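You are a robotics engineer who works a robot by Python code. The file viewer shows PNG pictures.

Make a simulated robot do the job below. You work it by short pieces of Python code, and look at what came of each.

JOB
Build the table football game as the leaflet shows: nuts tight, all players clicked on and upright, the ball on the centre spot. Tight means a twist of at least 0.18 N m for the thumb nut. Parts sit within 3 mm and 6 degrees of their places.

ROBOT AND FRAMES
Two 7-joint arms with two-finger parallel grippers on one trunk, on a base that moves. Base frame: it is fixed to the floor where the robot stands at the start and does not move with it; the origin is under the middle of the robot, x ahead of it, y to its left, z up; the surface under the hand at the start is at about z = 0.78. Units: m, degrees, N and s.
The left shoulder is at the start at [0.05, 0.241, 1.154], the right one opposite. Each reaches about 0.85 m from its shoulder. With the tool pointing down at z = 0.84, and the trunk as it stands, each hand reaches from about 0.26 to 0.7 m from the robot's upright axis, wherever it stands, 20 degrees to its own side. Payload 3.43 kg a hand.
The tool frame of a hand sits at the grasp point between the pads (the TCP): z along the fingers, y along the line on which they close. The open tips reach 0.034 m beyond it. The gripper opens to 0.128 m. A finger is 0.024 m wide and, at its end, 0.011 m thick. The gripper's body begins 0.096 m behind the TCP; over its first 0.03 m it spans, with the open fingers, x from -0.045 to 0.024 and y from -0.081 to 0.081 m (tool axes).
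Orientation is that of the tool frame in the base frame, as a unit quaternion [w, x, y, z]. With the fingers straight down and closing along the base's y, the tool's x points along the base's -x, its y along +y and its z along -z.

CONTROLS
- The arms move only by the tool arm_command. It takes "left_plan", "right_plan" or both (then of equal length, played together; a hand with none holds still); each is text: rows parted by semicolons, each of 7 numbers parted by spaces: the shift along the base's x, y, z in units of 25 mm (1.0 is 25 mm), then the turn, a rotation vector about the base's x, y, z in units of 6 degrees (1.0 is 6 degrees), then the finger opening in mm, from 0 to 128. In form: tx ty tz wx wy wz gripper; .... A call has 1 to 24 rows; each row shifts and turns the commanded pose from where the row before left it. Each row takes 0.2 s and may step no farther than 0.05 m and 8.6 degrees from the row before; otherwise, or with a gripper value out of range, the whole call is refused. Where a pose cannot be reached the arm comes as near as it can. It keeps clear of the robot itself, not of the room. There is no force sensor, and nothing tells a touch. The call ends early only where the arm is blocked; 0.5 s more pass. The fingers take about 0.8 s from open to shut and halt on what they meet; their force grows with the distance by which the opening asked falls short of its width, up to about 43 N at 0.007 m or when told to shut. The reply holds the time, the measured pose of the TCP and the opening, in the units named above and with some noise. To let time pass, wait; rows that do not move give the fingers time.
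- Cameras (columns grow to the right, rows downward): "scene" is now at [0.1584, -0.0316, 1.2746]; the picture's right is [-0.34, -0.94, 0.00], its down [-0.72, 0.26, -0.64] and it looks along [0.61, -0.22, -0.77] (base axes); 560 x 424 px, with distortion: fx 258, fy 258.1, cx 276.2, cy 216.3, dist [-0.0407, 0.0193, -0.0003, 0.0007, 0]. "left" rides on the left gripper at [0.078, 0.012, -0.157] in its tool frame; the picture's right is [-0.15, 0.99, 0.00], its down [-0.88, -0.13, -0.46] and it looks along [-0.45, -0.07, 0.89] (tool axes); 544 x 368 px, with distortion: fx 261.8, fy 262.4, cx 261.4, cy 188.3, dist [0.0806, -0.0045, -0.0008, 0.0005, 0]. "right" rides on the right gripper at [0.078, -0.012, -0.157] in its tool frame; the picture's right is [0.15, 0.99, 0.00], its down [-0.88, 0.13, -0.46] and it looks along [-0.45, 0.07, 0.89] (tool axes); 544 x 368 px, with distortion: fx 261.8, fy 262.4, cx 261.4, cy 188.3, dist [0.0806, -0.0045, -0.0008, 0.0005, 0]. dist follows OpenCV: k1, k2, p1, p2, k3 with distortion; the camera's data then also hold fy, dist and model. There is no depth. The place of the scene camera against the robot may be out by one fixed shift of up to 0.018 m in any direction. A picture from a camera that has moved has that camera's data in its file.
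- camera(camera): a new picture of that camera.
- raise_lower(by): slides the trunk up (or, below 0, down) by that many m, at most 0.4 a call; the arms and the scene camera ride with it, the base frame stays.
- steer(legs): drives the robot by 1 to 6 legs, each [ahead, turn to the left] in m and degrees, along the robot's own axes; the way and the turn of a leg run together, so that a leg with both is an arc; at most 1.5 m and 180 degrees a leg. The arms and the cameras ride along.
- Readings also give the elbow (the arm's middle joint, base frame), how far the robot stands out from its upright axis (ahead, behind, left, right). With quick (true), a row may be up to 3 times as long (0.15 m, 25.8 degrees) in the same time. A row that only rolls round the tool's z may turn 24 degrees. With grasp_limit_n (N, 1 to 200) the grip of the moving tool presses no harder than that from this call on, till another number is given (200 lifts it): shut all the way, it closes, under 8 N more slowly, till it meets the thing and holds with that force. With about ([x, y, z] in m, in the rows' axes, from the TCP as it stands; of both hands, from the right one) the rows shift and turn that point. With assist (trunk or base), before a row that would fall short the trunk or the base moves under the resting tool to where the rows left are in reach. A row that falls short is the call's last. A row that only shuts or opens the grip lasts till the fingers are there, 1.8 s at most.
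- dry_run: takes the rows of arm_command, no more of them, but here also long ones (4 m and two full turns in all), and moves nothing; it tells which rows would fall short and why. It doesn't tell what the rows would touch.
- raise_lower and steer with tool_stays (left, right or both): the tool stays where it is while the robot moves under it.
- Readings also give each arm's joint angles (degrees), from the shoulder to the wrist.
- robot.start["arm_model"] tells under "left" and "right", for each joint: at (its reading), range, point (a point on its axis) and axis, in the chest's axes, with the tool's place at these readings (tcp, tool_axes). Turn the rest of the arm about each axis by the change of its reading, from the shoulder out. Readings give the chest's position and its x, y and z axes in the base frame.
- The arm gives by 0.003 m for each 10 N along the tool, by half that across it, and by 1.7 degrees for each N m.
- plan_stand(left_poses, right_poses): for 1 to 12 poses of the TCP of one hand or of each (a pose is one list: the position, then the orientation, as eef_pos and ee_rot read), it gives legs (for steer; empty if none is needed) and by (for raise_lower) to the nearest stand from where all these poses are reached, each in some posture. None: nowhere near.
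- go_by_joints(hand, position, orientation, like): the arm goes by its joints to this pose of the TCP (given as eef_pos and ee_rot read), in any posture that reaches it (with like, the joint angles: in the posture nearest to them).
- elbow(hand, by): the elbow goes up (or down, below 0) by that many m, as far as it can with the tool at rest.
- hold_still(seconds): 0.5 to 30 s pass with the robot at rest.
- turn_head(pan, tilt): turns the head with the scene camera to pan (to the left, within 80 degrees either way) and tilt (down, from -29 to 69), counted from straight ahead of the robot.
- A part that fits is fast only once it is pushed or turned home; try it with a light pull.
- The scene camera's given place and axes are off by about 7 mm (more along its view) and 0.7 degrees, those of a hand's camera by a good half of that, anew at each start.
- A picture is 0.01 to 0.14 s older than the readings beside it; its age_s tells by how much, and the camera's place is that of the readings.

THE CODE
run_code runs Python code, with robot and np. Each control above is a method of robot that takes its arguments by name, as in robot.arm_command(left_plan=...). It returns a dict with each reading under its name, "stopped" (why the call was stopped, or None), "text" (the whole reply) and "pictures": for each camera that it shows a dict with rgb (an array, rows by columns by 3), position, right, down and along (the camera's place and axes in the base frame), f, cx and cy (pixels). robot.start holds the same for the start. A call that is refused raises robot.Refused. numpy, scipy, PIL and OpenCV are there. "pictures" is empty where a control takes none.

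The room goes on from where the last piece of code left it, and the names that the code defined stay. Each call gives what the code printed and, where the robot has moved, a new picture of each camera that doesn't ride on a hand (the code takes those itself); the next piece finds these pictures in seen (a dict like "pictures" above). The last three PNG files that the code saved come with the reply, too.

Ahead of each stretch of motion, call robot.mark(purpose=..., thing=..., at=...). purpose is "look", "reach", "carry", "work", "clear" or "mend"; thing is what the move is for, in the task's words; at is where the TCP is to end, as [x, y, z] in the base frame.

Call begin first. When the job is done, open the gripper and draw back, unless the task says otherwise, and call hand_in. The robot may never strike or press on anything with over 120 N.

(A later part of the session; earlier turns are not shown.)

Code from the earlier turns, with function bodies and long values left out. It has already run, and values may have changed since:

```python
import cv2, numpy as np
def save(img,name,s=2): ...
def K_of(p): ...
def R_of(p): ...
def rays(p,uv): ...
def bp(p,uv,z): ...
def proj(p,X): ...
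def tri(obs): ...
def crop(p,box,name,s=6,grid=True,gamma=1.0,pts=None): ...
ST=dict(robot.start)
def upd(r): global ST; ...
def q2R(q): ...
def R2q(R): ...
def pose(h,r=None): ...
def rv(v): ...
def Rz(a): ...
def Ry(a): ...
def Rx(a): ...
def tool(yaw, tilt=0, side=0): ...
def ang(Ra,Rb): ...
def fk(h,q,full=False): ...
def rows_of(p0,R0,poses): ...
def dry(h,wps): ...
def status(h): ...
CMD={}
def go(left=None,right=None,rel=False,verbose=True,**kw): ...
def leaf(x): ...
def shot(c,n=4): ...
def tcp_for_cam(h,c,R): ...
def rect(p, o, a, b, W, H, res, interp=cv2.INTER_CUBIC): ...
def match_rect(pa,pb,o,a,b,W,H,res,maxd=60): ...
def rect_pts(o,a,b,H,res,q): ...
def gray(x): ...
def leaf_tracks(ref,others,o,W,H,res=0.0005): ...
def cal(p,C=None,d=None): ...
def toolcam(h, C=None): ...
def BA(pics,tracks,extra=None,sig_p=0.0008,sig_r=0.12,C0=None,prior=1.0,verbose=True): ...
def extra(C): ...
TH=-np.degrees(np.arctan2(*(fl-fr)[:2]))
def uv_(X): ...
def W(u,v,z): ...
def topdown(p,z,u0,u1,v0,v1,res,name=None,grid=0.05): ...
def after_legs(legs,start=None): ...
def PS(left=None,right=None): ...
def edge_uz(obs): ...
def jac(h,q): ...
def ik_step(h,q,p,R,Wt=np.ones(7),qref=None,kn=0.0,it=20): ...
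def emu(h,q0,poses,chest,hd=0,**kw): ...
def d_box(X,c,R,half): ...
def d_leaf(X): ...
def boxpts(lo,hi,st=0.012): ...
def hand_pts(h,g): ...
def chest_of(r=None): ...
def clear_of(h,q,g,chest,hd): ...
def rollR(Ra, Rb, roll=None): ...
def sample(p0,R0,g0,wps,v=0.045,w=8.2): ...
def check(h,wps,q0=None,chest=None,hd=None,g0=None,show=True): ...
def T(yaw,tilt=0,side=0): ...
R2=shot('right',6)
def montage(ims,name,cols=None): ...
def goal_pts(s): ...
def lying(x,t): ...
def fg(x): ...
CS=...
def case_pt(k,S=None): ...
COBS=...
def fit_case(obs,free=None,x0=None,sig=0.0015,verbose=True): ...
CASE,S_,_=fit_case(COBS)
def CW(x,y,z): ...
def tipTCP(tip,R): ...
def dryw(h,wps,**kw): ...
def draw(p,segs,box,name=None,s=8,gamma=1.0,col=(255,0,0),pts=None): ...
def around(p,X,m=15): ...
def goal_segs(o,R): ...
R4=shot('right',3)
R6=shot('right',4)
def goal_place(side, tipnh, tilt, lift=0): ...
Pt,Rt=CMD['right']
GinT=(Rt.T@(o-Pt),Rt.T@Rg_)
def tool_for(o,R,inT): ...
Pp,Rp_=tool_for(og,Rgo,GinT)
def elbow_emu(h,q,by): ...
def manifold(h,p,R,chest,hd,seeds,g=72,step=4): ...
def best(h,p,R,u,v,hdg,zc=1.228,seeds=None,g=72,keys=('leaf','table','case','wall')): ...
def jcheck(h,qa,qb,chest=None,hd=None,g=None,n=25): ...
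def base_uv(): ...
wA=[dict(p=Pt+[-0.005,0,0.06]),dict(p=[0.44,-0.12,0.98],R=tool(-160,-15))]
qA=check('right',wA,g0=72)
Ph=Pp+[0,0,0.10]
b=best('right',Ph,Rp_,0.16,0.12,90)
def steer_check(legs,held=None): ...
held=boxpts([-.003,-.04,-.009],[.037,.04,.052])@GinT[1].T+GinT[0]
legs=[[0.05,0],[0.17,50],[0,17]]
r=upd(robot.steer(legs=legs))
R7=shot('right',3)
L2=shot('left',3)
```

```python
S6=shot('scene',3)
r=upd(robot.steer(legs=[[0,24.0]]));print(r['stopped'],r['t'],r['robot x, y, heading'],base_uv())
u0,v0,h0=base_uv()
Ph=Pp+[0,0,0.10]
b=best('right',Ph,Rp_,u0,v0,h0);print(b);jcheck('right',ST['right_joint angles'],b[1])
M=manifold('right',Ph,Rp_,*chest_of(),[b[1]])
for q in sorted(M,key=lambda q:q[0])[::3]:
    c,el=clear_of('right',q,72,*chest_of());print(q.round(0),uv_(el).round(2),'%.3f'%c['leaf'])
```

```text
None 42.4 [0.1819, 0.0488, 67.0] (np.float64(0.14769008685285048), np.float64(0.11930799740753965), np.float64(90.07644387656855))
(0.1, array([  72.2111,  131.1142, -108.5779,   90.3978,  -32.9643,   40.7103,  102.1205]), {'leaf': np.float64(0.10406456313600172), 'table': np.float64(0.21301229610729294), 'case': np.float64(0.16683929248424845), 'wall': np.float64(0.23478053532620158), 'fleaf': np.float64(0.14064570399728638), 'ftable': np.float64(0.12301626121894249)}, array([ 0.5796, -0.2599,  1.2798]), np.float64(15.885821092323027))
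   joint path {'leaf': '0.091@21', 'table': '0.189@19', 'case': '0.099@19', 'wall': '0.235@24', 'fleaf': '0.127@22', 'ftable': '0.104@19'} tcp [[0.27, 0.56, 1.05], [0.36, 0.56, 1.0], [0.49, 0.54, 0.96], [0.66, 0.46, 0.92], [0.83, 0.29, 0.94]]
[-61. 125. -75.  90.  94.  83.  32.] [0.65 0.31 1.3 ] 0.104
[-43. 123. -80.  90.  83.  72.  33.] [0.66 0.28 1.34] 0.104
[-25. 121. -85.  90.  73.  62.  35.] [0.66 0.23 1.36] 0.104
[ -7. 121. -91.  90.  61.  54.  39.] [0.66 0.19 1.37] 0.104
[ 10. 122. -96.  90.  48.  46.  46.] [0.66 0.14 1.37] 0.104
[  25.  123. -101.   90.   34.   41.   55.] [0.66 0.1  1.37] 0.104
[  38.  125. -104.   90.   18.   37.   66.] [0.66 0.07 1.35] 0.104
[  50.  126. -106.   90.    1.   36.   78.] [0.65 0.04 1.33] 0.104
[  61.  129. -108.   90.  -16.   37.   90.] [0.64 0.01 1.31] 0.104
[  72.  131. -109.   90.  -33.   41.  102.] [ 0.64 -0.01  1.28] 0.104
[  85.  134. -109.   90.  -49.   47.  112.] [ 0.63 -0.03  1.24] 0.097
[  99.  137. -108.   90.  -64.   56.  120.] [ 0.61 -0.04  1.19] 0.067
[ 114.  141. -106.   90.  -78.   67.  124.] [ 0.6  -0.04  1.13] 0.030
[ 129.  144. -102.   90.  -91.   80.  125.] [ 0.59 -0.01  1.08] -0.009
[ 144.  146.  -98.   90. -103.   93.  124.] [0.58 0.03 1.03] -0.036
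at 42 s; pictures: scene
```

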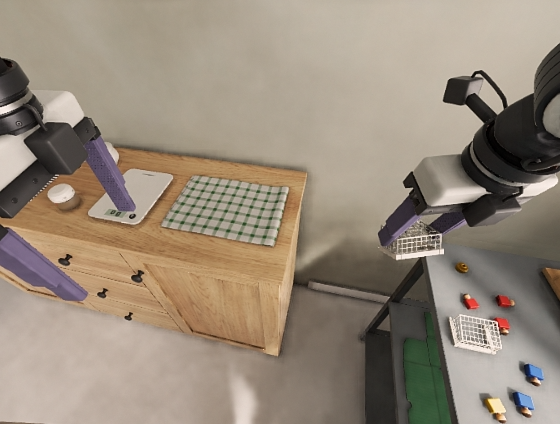

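```python
def gbj(h,p,R,like,verbose=True):
    r=upd(robot.go_by_joints(hand=h,position=list(map(float,p)),orientation=R2q(R),like=list(map(float,like))))
    CMD[h]=(np.array(p,float),R);pp,RR=pose(h)
    if verbose: print(r['stopped'],status(h),'| err mm',(pp-p)*1e3,'deg %.2f'%ang(RR,R),'t',ST['t'])
    return r
Ph=Pp+[0,0,0.165];ch,hd=chest_of()
ql,e=ik_step('right',[50,126,-106,90,1,36,78],Rz(hd).T@(Ph-ch),Rz(hd).T@Rp_,it=40);print(ql.round(0),e)
M=manifold('right',Ph,Rp_,ch,hd,[ql]);ql=min(M,key=lambda q:abs(q[0]-55));print(ql.round(0))
jcheck('right',ST['right_joint angles'],ql);q=check('right',[dict(p=Pp)],q0=ql,g0=72)
robot.mark(purpose='carry',thing='goal',at=list(map(float,Pp)))
r=gbj('right',Ph,Rp_,ql)
R8=shot('right',4);save(R8['rgb'][::-1,::-1].copy(),'a.png',2.5)
```

```text
[ 42. 133. -97.  93.  -0.  41.  84.] 1.1050641013398501e-07
[ 54. 134. -97.  93. -17.  43.  96.]
   joint path {'leaf': '0.080@20', 'table': '0.189@16', 'case': '0.098@16', 'wall': '0.235@24', 'fleaf': '0.117@21', 'ftable': '0.119@16'} tcp [[0.27, 0.56, 1.05], [0.35, 0.54, 0.99], [0.47, 0.51, 0.95], [0.64, 0.44, 0.94], [0.83, 0.29, 1.0]]
right rows 5 max err 0.0000 q end [  80.  120. -130.   81.  -13.   33.   80.] elbow [0.665 0.027 1.241] limit margin [ 90.  14.  17.  52. 147.  74.  77.]
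   min clearance {'leaf': '0.068@4', 'table': '0.113@4', 'case': '0.087@4', 'wall': '0.235@4', 'fleaf': '0.133@4', 'ftable': '0.023@4'}
None right p [ 0.8776 -0.0544  1.0031] grip 72.2 q [52.5, 134.0, -97.5, 92.7, -15.3, 42.5, 94.6] elbow [0.58, -0.2353, 1.3499] chest 1.231 | err mm [-1.4238  0.5712 -0.2916] deg 0.24 t 47.5
at 47 s; pictures: scene, a.png
```

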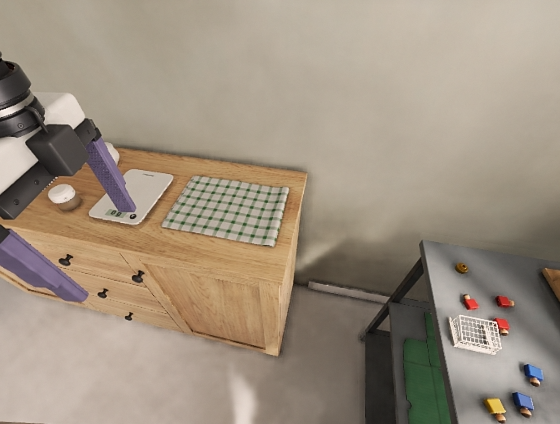

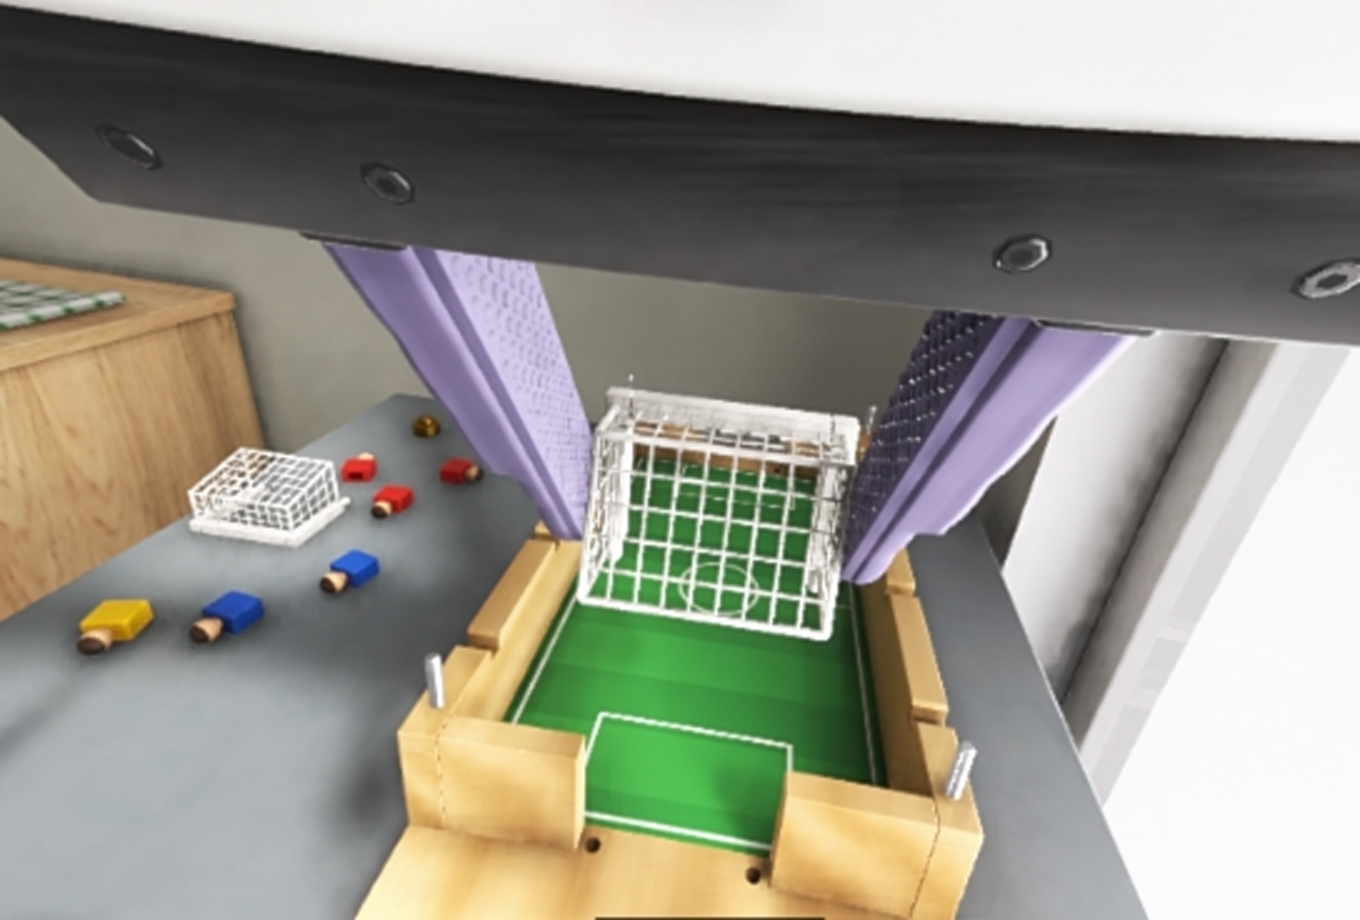

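```python
def case_segs(C=None):
    C=C or CASE;S=CS;w=lambda x,y,z:C['c']+C['R']@np.array([x,y,z]);sg=[]
    for sx in(-1,1):
        for sy in(-1,1):
            a,wl,hw,tb,t,te,gp,bl=[S[k] for k in('a','wl','hw','tb','t','te','gp','bl')]
            L=[((a,0,hw),(a,wl,hw)),((a,wl,hw),(gp,wl,hw)),((gp,wl,hw),(gp,wl-te,hw)),((gp,wl-te,hw),(a-t,wl-te,hw)),((a-t,wl-te,hw),(a-t,0,hw)),((a,wl,hw),(a,wl,tb)),((gp,wl,hw),(gp,wl,tb)),((a,wl,tb),(gp,wl,tb)),((a,wl,tb),(a,bl,tb)),((a,bl,tb),(0,bl,tb)),((S['xs'],S['ys'],hw),(S['xs'],S['ys'],S['zs']))]
            sg+=[(w(A[0]*sx,A[1]*sy,A[2]),w(B[0]*sx,B[1]*sy,B[2])) for A,B in L]
    return sg
r=go(right=[dict(p=Pp+[0,0,0.078],R=Rp_,v=0.035)],rel=True)
R9=shot('right',4);cR8,cR9=cal(R8),cal(R9)
hp=[CW(*case_pt(k)) for k in('hole_FR','hole_BR','centre','hole_FL','hole_BL')]
draw(cR8,case_segs(),(140,0,400,130),'a.png',6,pts=hp)
draw(cR9,case_segs(),(100,0,440,230),'b.png',4,pts=hp)
```

```text
right p [ 0.8783 -0.055   0.9167] grip 72.2 q [62.3, 125.9, -112.1, 88.6, -12.7, 35.4, 86.3] elbow [0.6018, -0.2363, 1.3047] chest 1.231 | err mm [-0.7238 -0.0288  0.3084] deg 0.11 rows 4 t 48.7
at 49 s; pictures: scene, a.png, b.png
```

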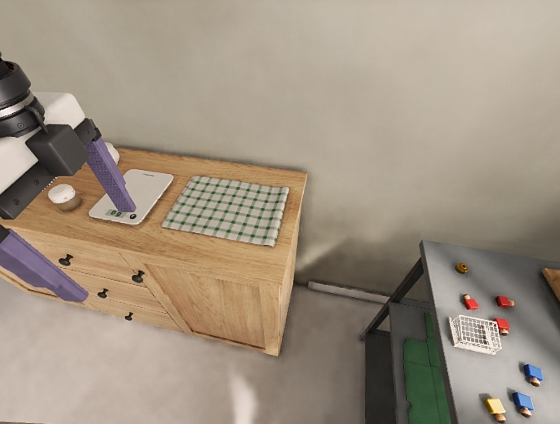

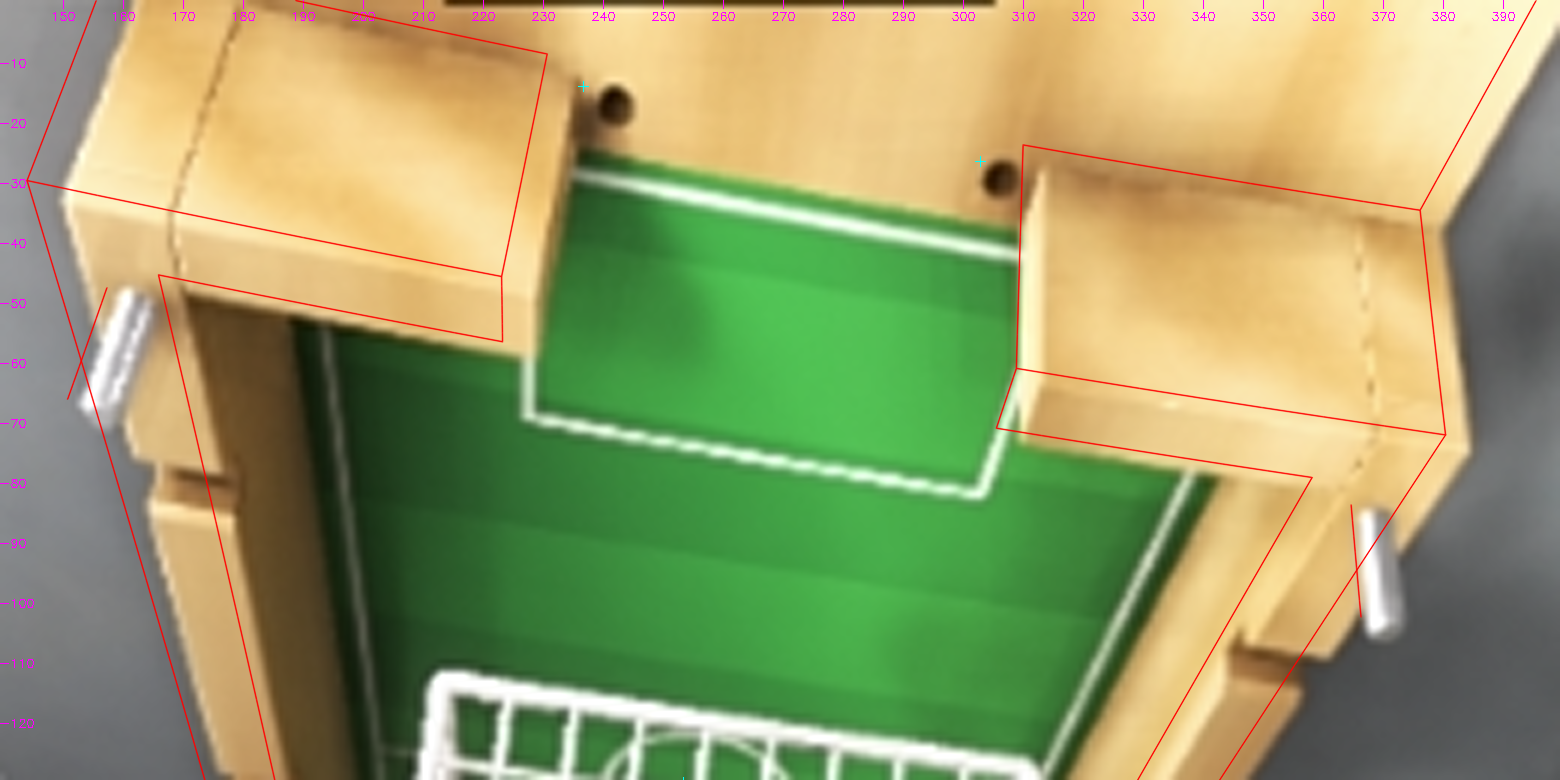

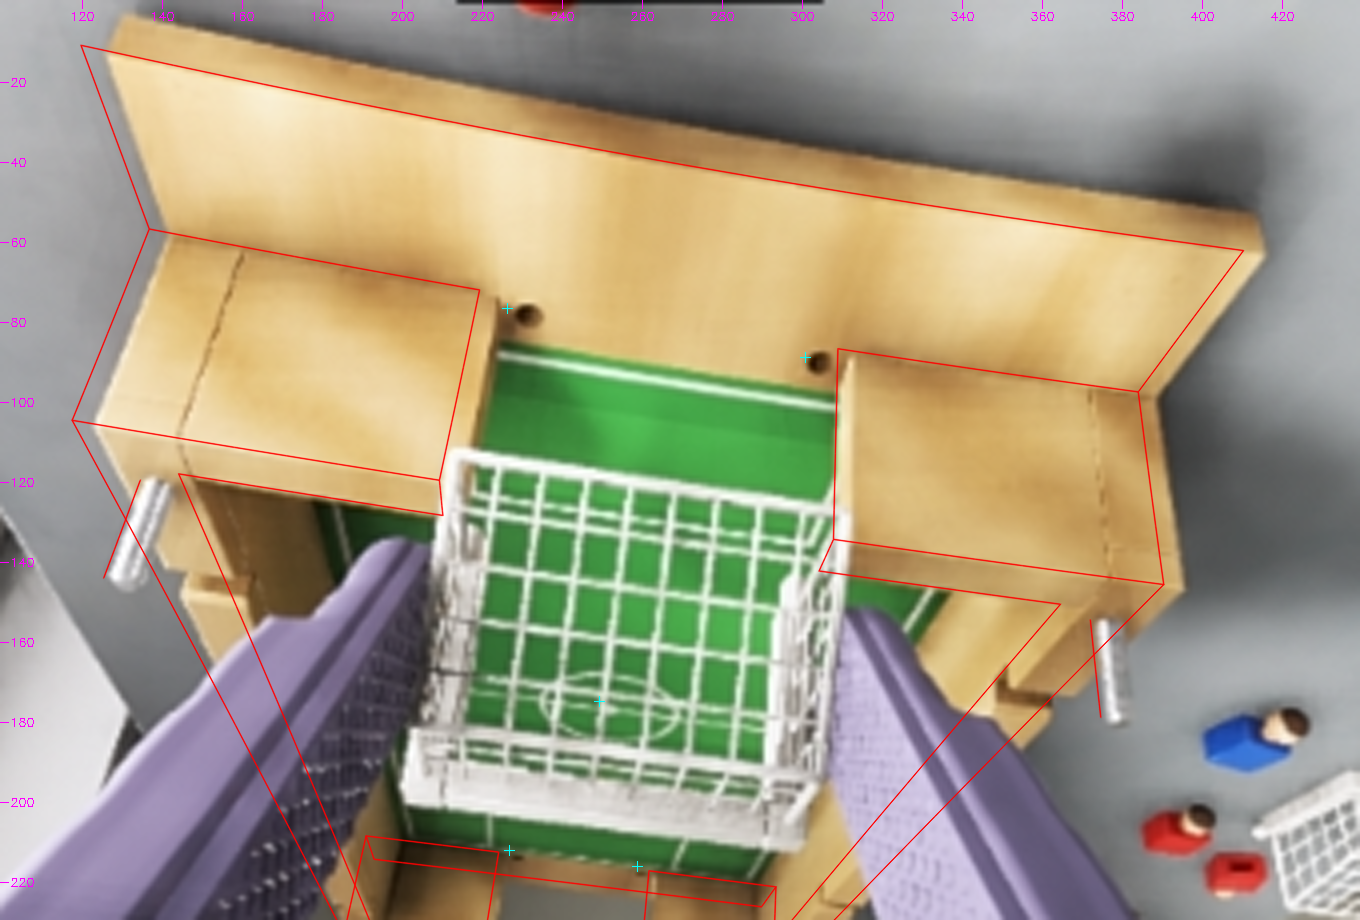

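```python
crop(R9,(115,0,255,160),'a.png',8)
crop(R9,(285,40,425,195),'b.png',8)
crop(R9,(190,100,325,225),'c.png',10,gamma=2.2)
```

```text
at 49 s; pictures: a.png, b.png, c.png
```

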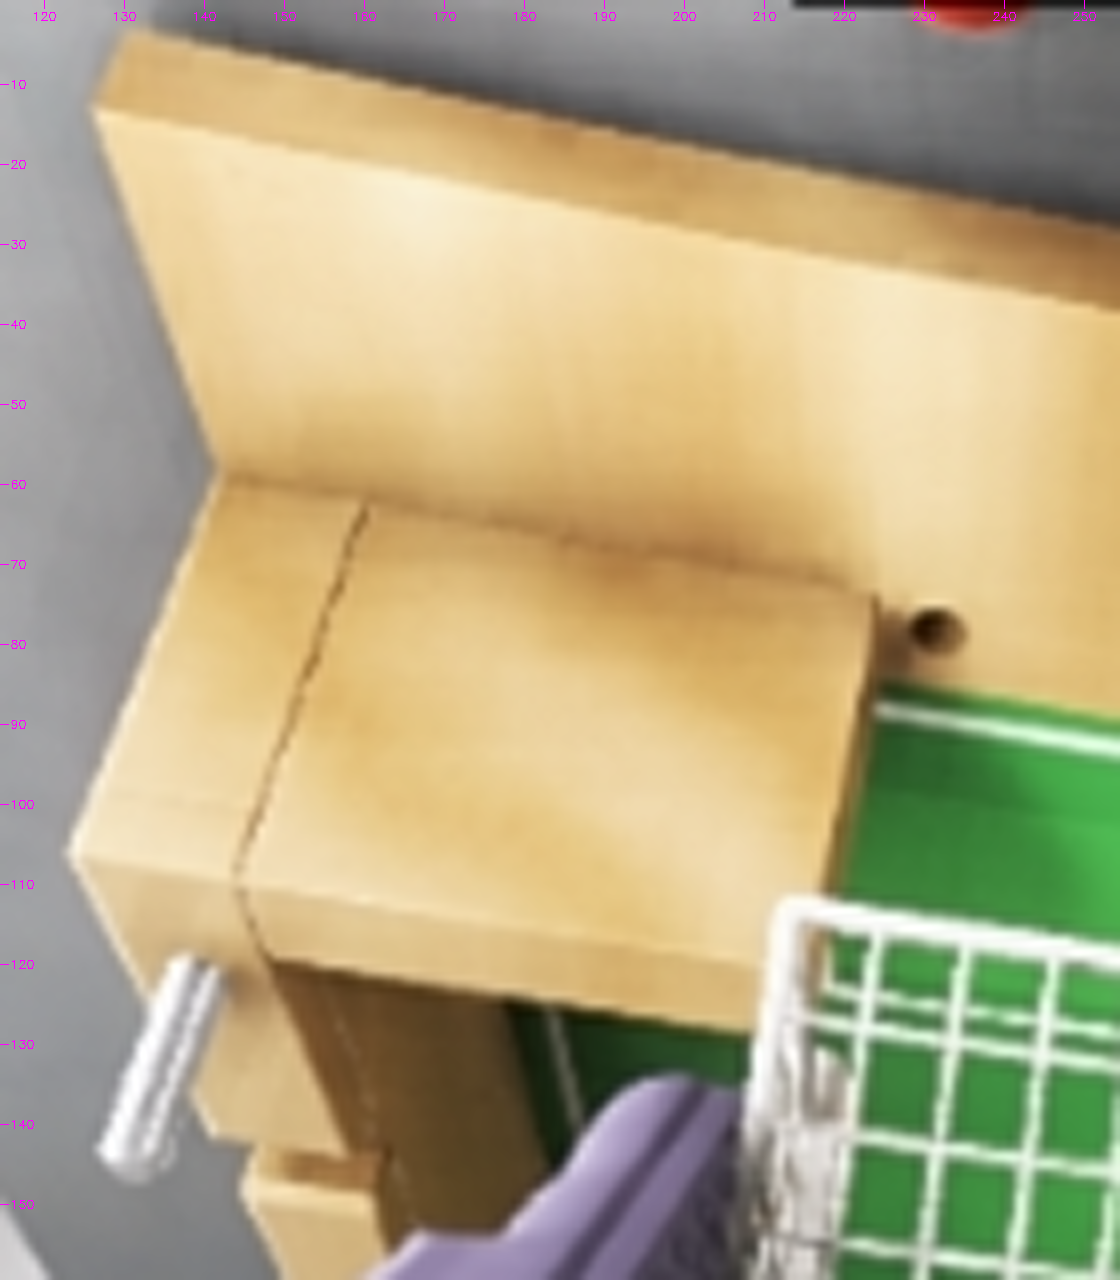

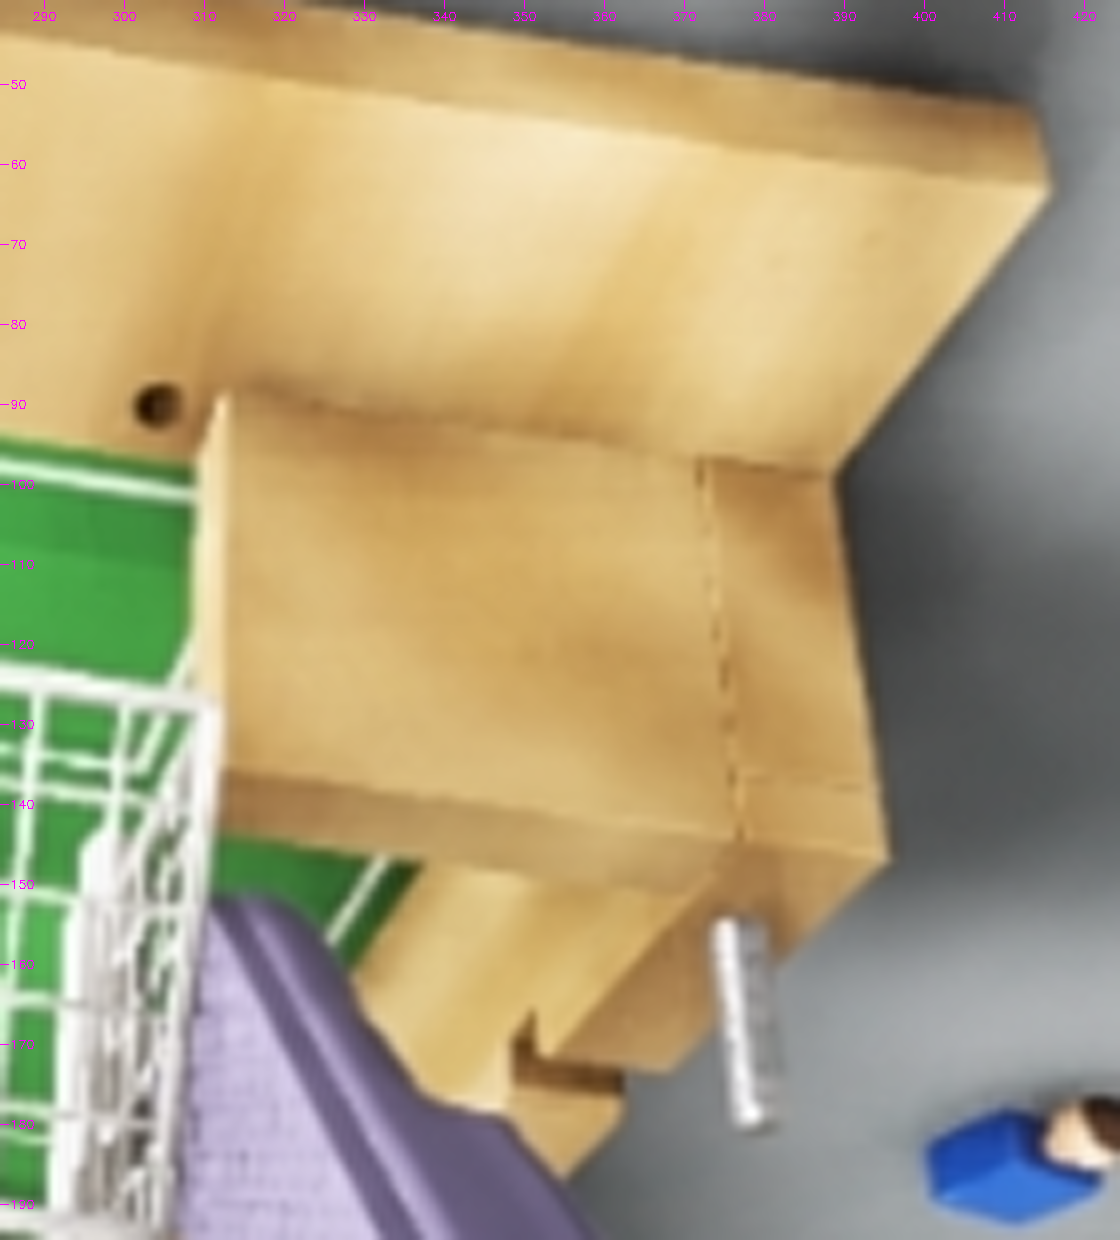

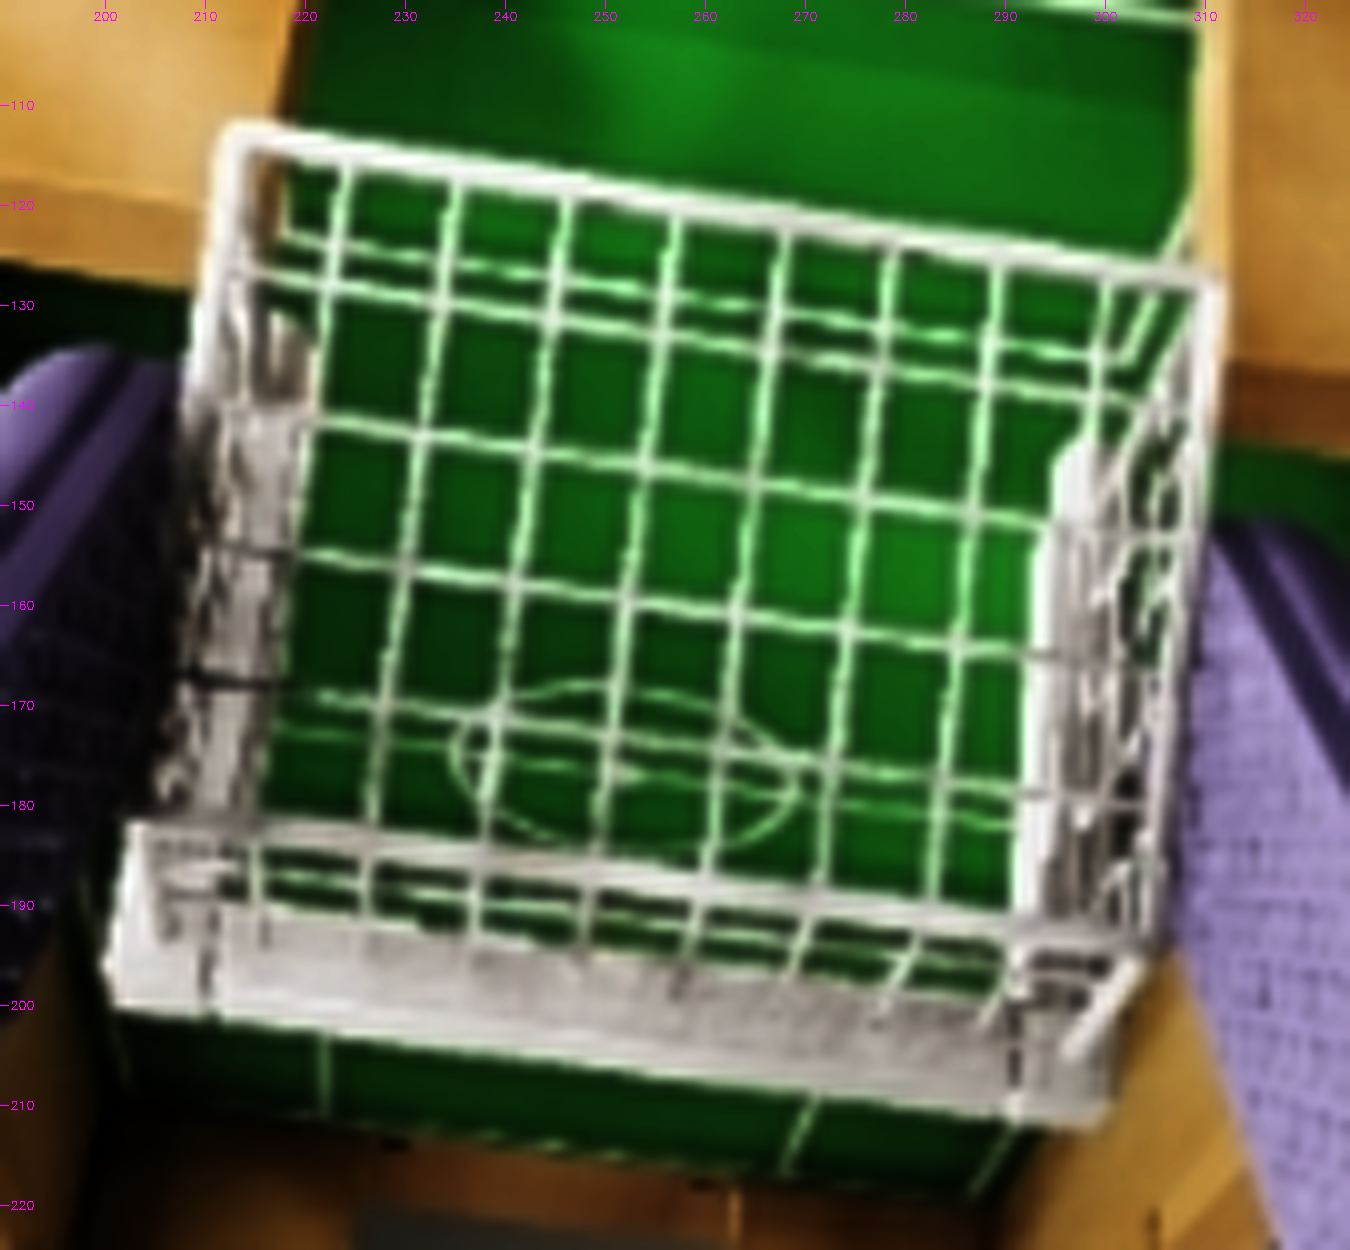

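```python
montage([crop(R6,(190,100,325,225),None,5,gamma=2.2),crop(R7,(190,100,325,225),None,5,gamma=2.2),crop(R8,(190,100,325,225),None,5,gamma=2.2),crop(R4,(190,95,325,210),None,5,gamma=2.2)],'a.png',2)
crop(R7,(395,130,544,290),'b.png',7)
crop(R7,(425,0,544,160),'c.png',7)
```

```text
at 49 s; pictures: a.png, b.png, c.png
```

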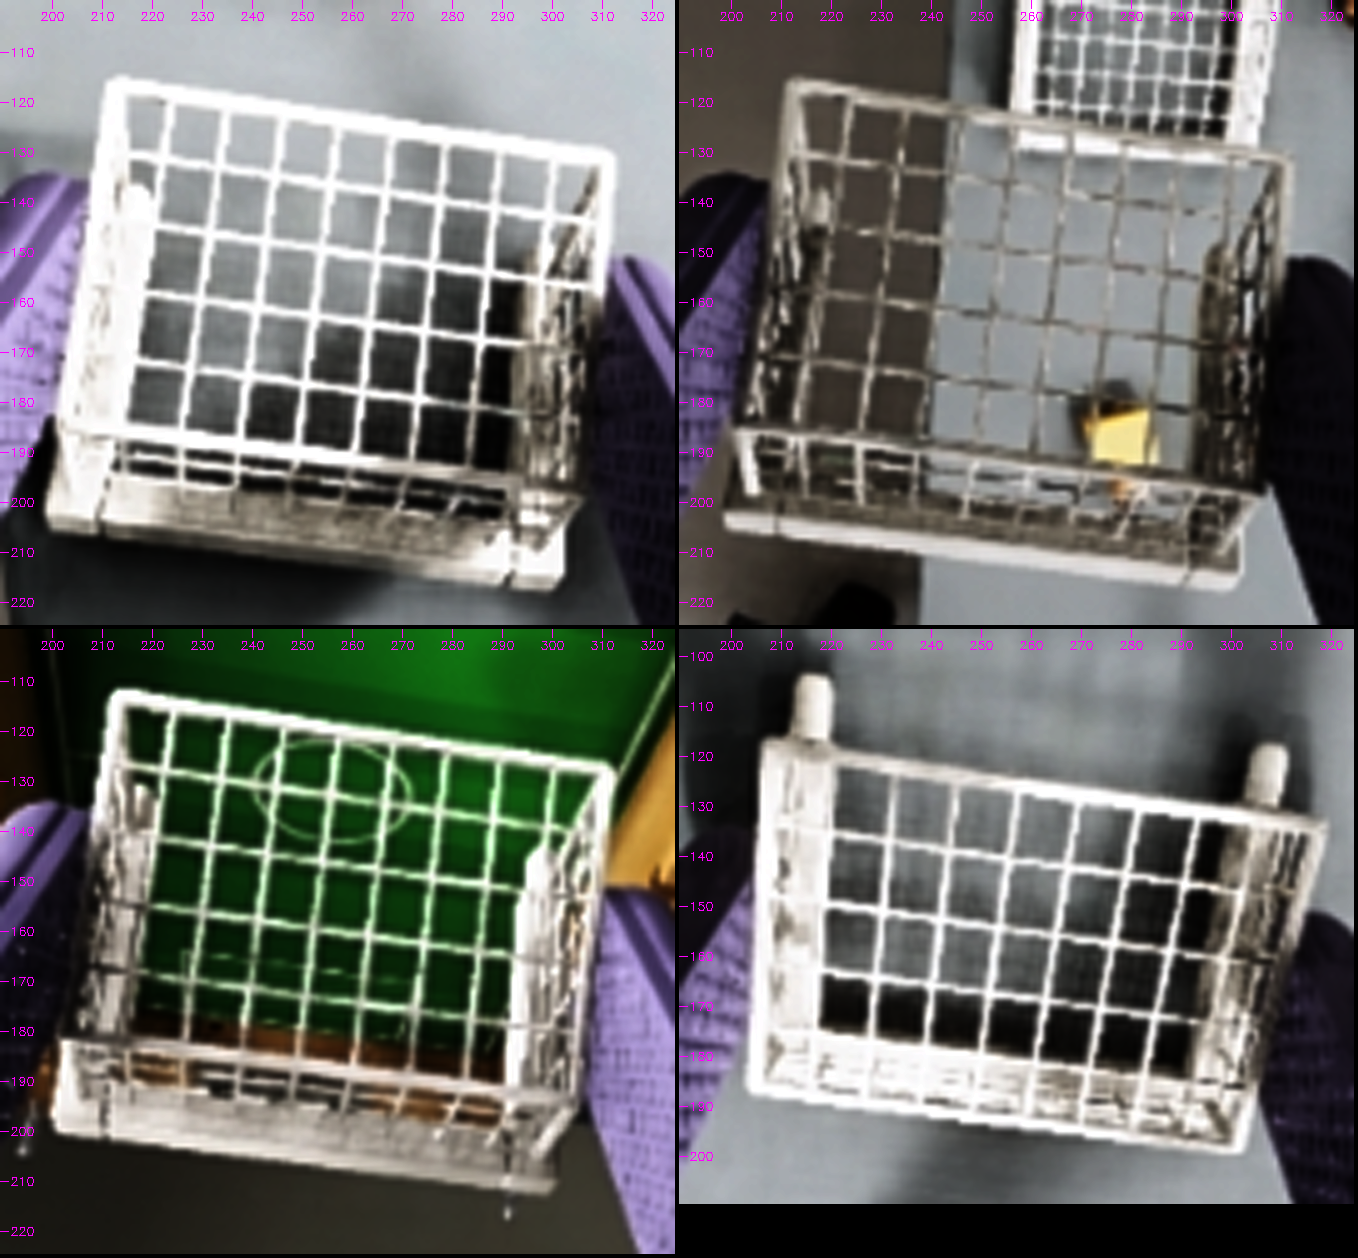

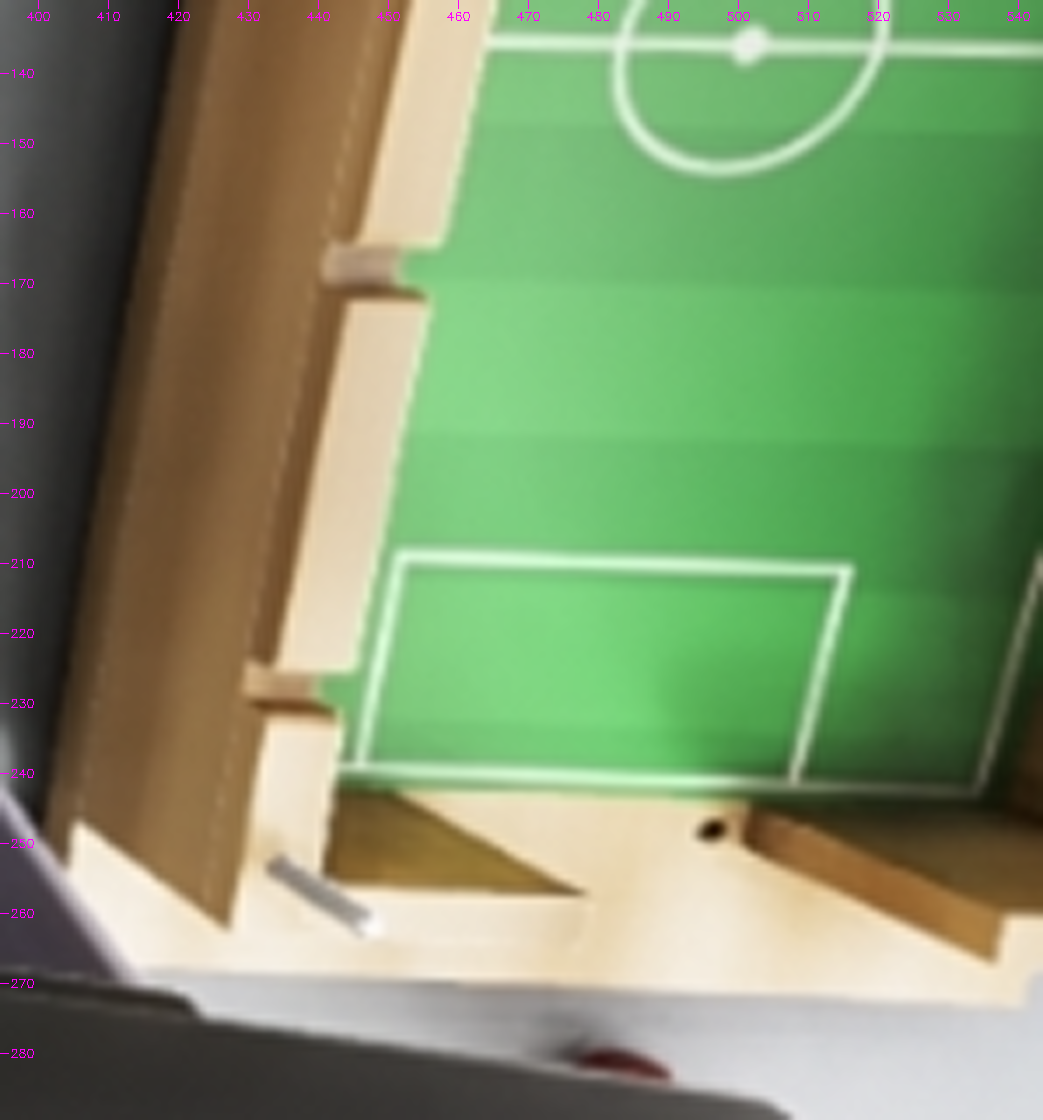

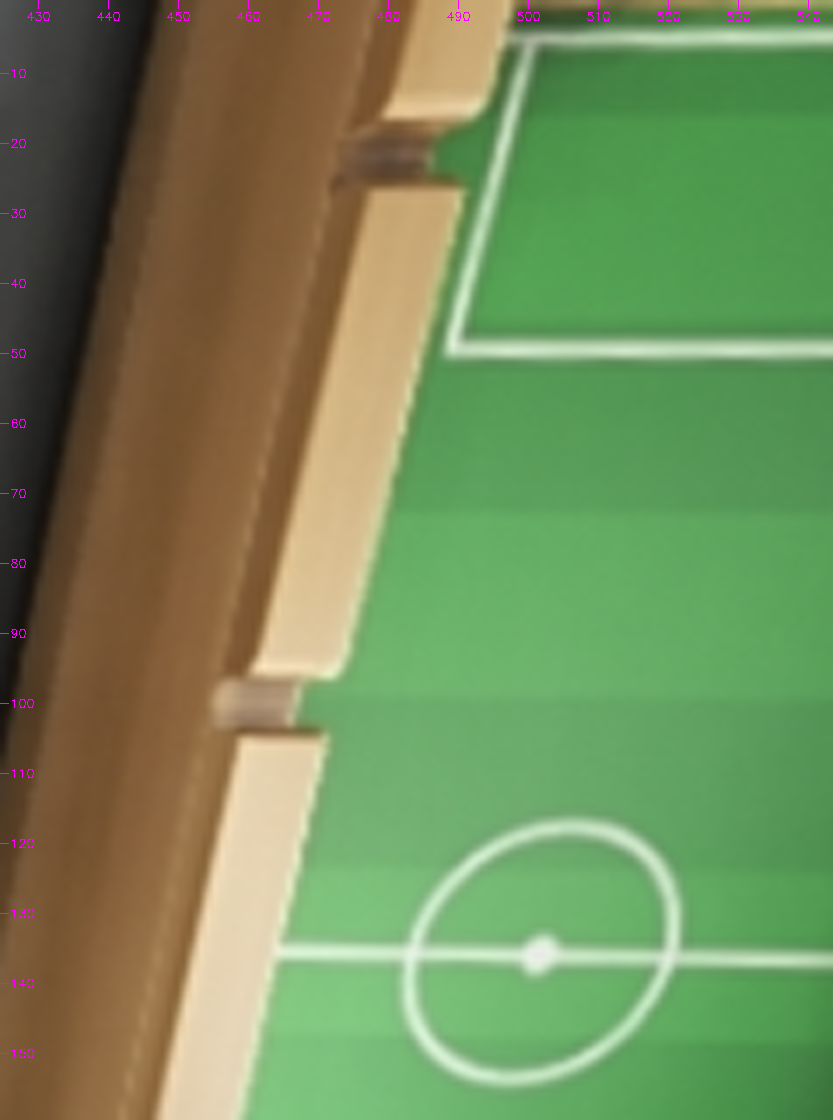

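```python
CS.update(px=.05,py=.125,gl=.176,tl=.096,nw=.0048)
_cp=case_pt
def case_pt(k,S=None):
    S=S or CS
    if k=='centre': return np.array([0,0,S['tb']])
    nm,c=k.split('_');sx=-1 if c[0]=='F' else 1;sy=1 if c[1]=='L' else -1
    if nm=='box': v=(S['px'],S['py'],S['tb'])
    elif nm=='boxg': v=(S['px'],S['gl'],S['tb'])
    elif nm=='corner': v=(S['tl'],S['gl'],S['tb'])
    elif nm[0]=='n' and len(nm)==4: # n<1|2><o|i><e|c>: notch, outer/inner face, edge toward the end/centre
        v=(S['a']-(S['t'] if nm[2]=='i' else 0),S['n'+nm[1]]+(S['nw'] if nm[3]=='e' else -S['nw']),S['hw'])
    else: return _cp(k,S)
    return np.array([v[0]*sx,v[1]*sy,v[2]])
o9=dict(basebot_BR=(130.5,3),basetop_BR=(125.7,12.5),wallbot_BR=(141.5,58.7),walltop_BR=(122.7,105.8),intop_BR=(148.3,119.2),gapboto_BR=(224,73.7),hole_BR=(231.7,78.3),studtop_BR=(131.2,143),studbase_BR=(139,121.5),basebot_FR=(413.5,52.5),basetop_FR=(416,63.3),wallbot_FR=(388.7,99),walltop_FR=(395.8,147),gapboto_FR=(312.7,88.5),hole_FR=(304.3,90.2),gaptopo_FR=(312,135.5),intop_FR=(369.5,151.7),studtop_FR=(378.7,178.7),studbase_FR=(377,156.3),centre=(251.8,176.7),hole_BL=(228.8,213.8),hole_FL=(259.7,217.8),
 n2oe_BR=(141,141.5),n2oc_BR=(144.2,148),n2ie_BR=(158,143.7),n2oe_FR=(368.3,173.5),n2oc_FR=(362.7,178),n2ie_FR=(351.3,171.5),box_FR=(302.2,135.3))
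o8=dict(walltop_BR=(149.8,32.5),intop_BR=(170,47.5),gapboto_BR=(235.7,12),gaptopo_BR=(228.5,49),gaptopi_BR=(228,59.2),hole_BR=(242,17),hole_FR=(306.3,29.2),gapboto_FR=(313.3,26.5),gaptopo_FR=(312.3,63),gaptopi_FR=(309,73),wallbot_FR=(379.8,38),walltop_FR=(384.5,74.5),studtop_BR=(155.8,67),studbase_BR=(162,50),studtop_FR=(370,103.5),studbase_FR=(368.5,86.5),box_BR=(227.5,68.7),box_FR=(303,82),centre=(255.7,131.7),studtop_BL=(194.2,204),studtop_FL=(291,216.7))
o7=dict(centre=(501.5,136),box_FR=(451.7,209),box_BR=(515.3,211.2),boxg_FR=(445.7,239),boxg_BR=(508,241.5),corner_BR=(534.2,242.8),hole_BR=(496,248),box_FL=(489.2,49.2),boxg_FL=(500.5,5),wallbot_FR=(405.2,246.7),walltop_FR=(427.3,262.5),studbase_FR=(433.7,253),studtop_FR=(447.3,261.7),intop_FR=(440.5,256),gaptopi_FR=(478.5,257.3),gaptopo_BR=(536.7,267.3),gapboto_BR=(500.3,250.7),basetop_BR=(540.7,273.3),
 n2ic_FR=(445.3,225.3),n2oc_FR=(433.7,225),n2ie_FR=(443.3,232),n2oe_FR=(432.7,231.5),n1ic_FR=(457.5,164.7),n1oc_FR=(445.7,164.3),n1ie_FR=(456.2,172.5),n1oe_FR=(444.3,172.2),n1ic_FL=(471.3,104.5),n1oc_FL=(458.7,104.3),n1ie_FL=(473.3,96.5),n1oe_FL=(460.3,96),n2ic_FL=(491,26.3),n2oc_FL=(477,26),n2ie_FL=(494,16),n2oe_FL=(479.3,16.3))
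C_,S_,D_=fit_case(COBS+[(R7,o7),(R8,o8),(R9,o9)],sig=0.003);CS.update(S_)
for ob in([(R2,COBS[1][1])],[(R7,o7)],[(R8,o8)],[(R9,o9)]): fit_case(ob,free=[],sig=0.0003)
```

```text
case u,v,yaw,z [0.8189 0.5161 2.0261 0.7828] {'a': np.float64(0.1148), 'bl': np.float64(0.2264), 'wl': np.float64(0.1883), 't': np.float64(0.0164), 'tb': np.float64(0.0121), 'hw': np.float64(0.0666), 'gp': np.float64(0.0418), 'xs': np.float64(0.1067), 'ys': np.float64(0.1728), 'zs': np.float64(0.0915), 'xh': np.float64(0.0348), 'yh': np.float64(0.1847), 'n1': np.float64(0.0447), 'n2': np.float64(0.1342), 'te': np.float64(0.0115), 'px': np.float64(0.0501), 'py': np.float64(0.1187), 'gl': np.float64(0.1725), 'tl': np.float64(0.0919), 'nw': np.float64(0.0053)}
  d mm [-2.2  0.5 -1.3] [ 0.01 -0.01 -0.  ] rms 0.45 {'studtop_FR': [-0.0, 0.9], 'basetop_BR': [0.0, -1.0], 'walltop_BR': [1.1, -0.7]}
  d mm [ 0.8  1.1 -1. ] [ 0.02 -0.17  0.03] rms 0.41 {'wallbot_FR': [-0.4, -1.0]}
  d mm [-2.4  0.4 -1.1] [ 0.06  0.04 -0.  ] rms 0.35 {'walltop_FR': [-0.3, 0.9]}
  d mm [ 0.1 -1.2 -1. ] [-0.01  0.08  0.01] rms 0.41 {}
  d mm [ 2.  -0.7  0.7] [ 0.27 -0.02 -0.15] rms 0.29 {'intop_FR': [-1.0, -0.2]}
  d mm [ 0.8 -0.5 -0.4] [-0.27  0.    0.09] rms 0.32 {}
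  d mm [0.7 0.5 0.5] [-0.24  0.05  0.01] rms 0.44 {'studtop_BR': [-0.4, 1.1], 'studbase_BR': [0.5, -1.2], 'studbase_FR': [-0.4, -1.0]}
case u,v,yaw,z [0.8192 0.5146 1.9639 0.7832] {}
  d mm [-0. -0. -0.] [ 0.   -0.13 -0.  ] rms 0.43 {'wallbot_FR': [-0.4, -1.0]}
case u,v,yaw,z [0.8166 0.5168 2.2029 0.7819] {}
  d mm [-0. -0. -0.] [ 0.25  0.   -0.  ] rms 0.30 {'intop_FR': [-1.0, -0.2]}
case u,v,yaw,z [0.8186 0.5163 1.8912 0.783 ] {}
  d mm [ 0.  0. -0.] [-0.27  0.03  0.  ] rms 0.32 {}
case u,v,yaw,z [0.8185 0.5154 2.0061 0.7822] {}
  d mm [-0. -0. -0.] [-0.25  0.06  0.  ] rms 0.44 {'studtop_BR': [-0.4, 1.1], 'studbase_BR': [0.5, -1.2], 'studbase_FR': [-0.4, -1.0]}
at 49 s; pictures: none, as the robot has not moved
```

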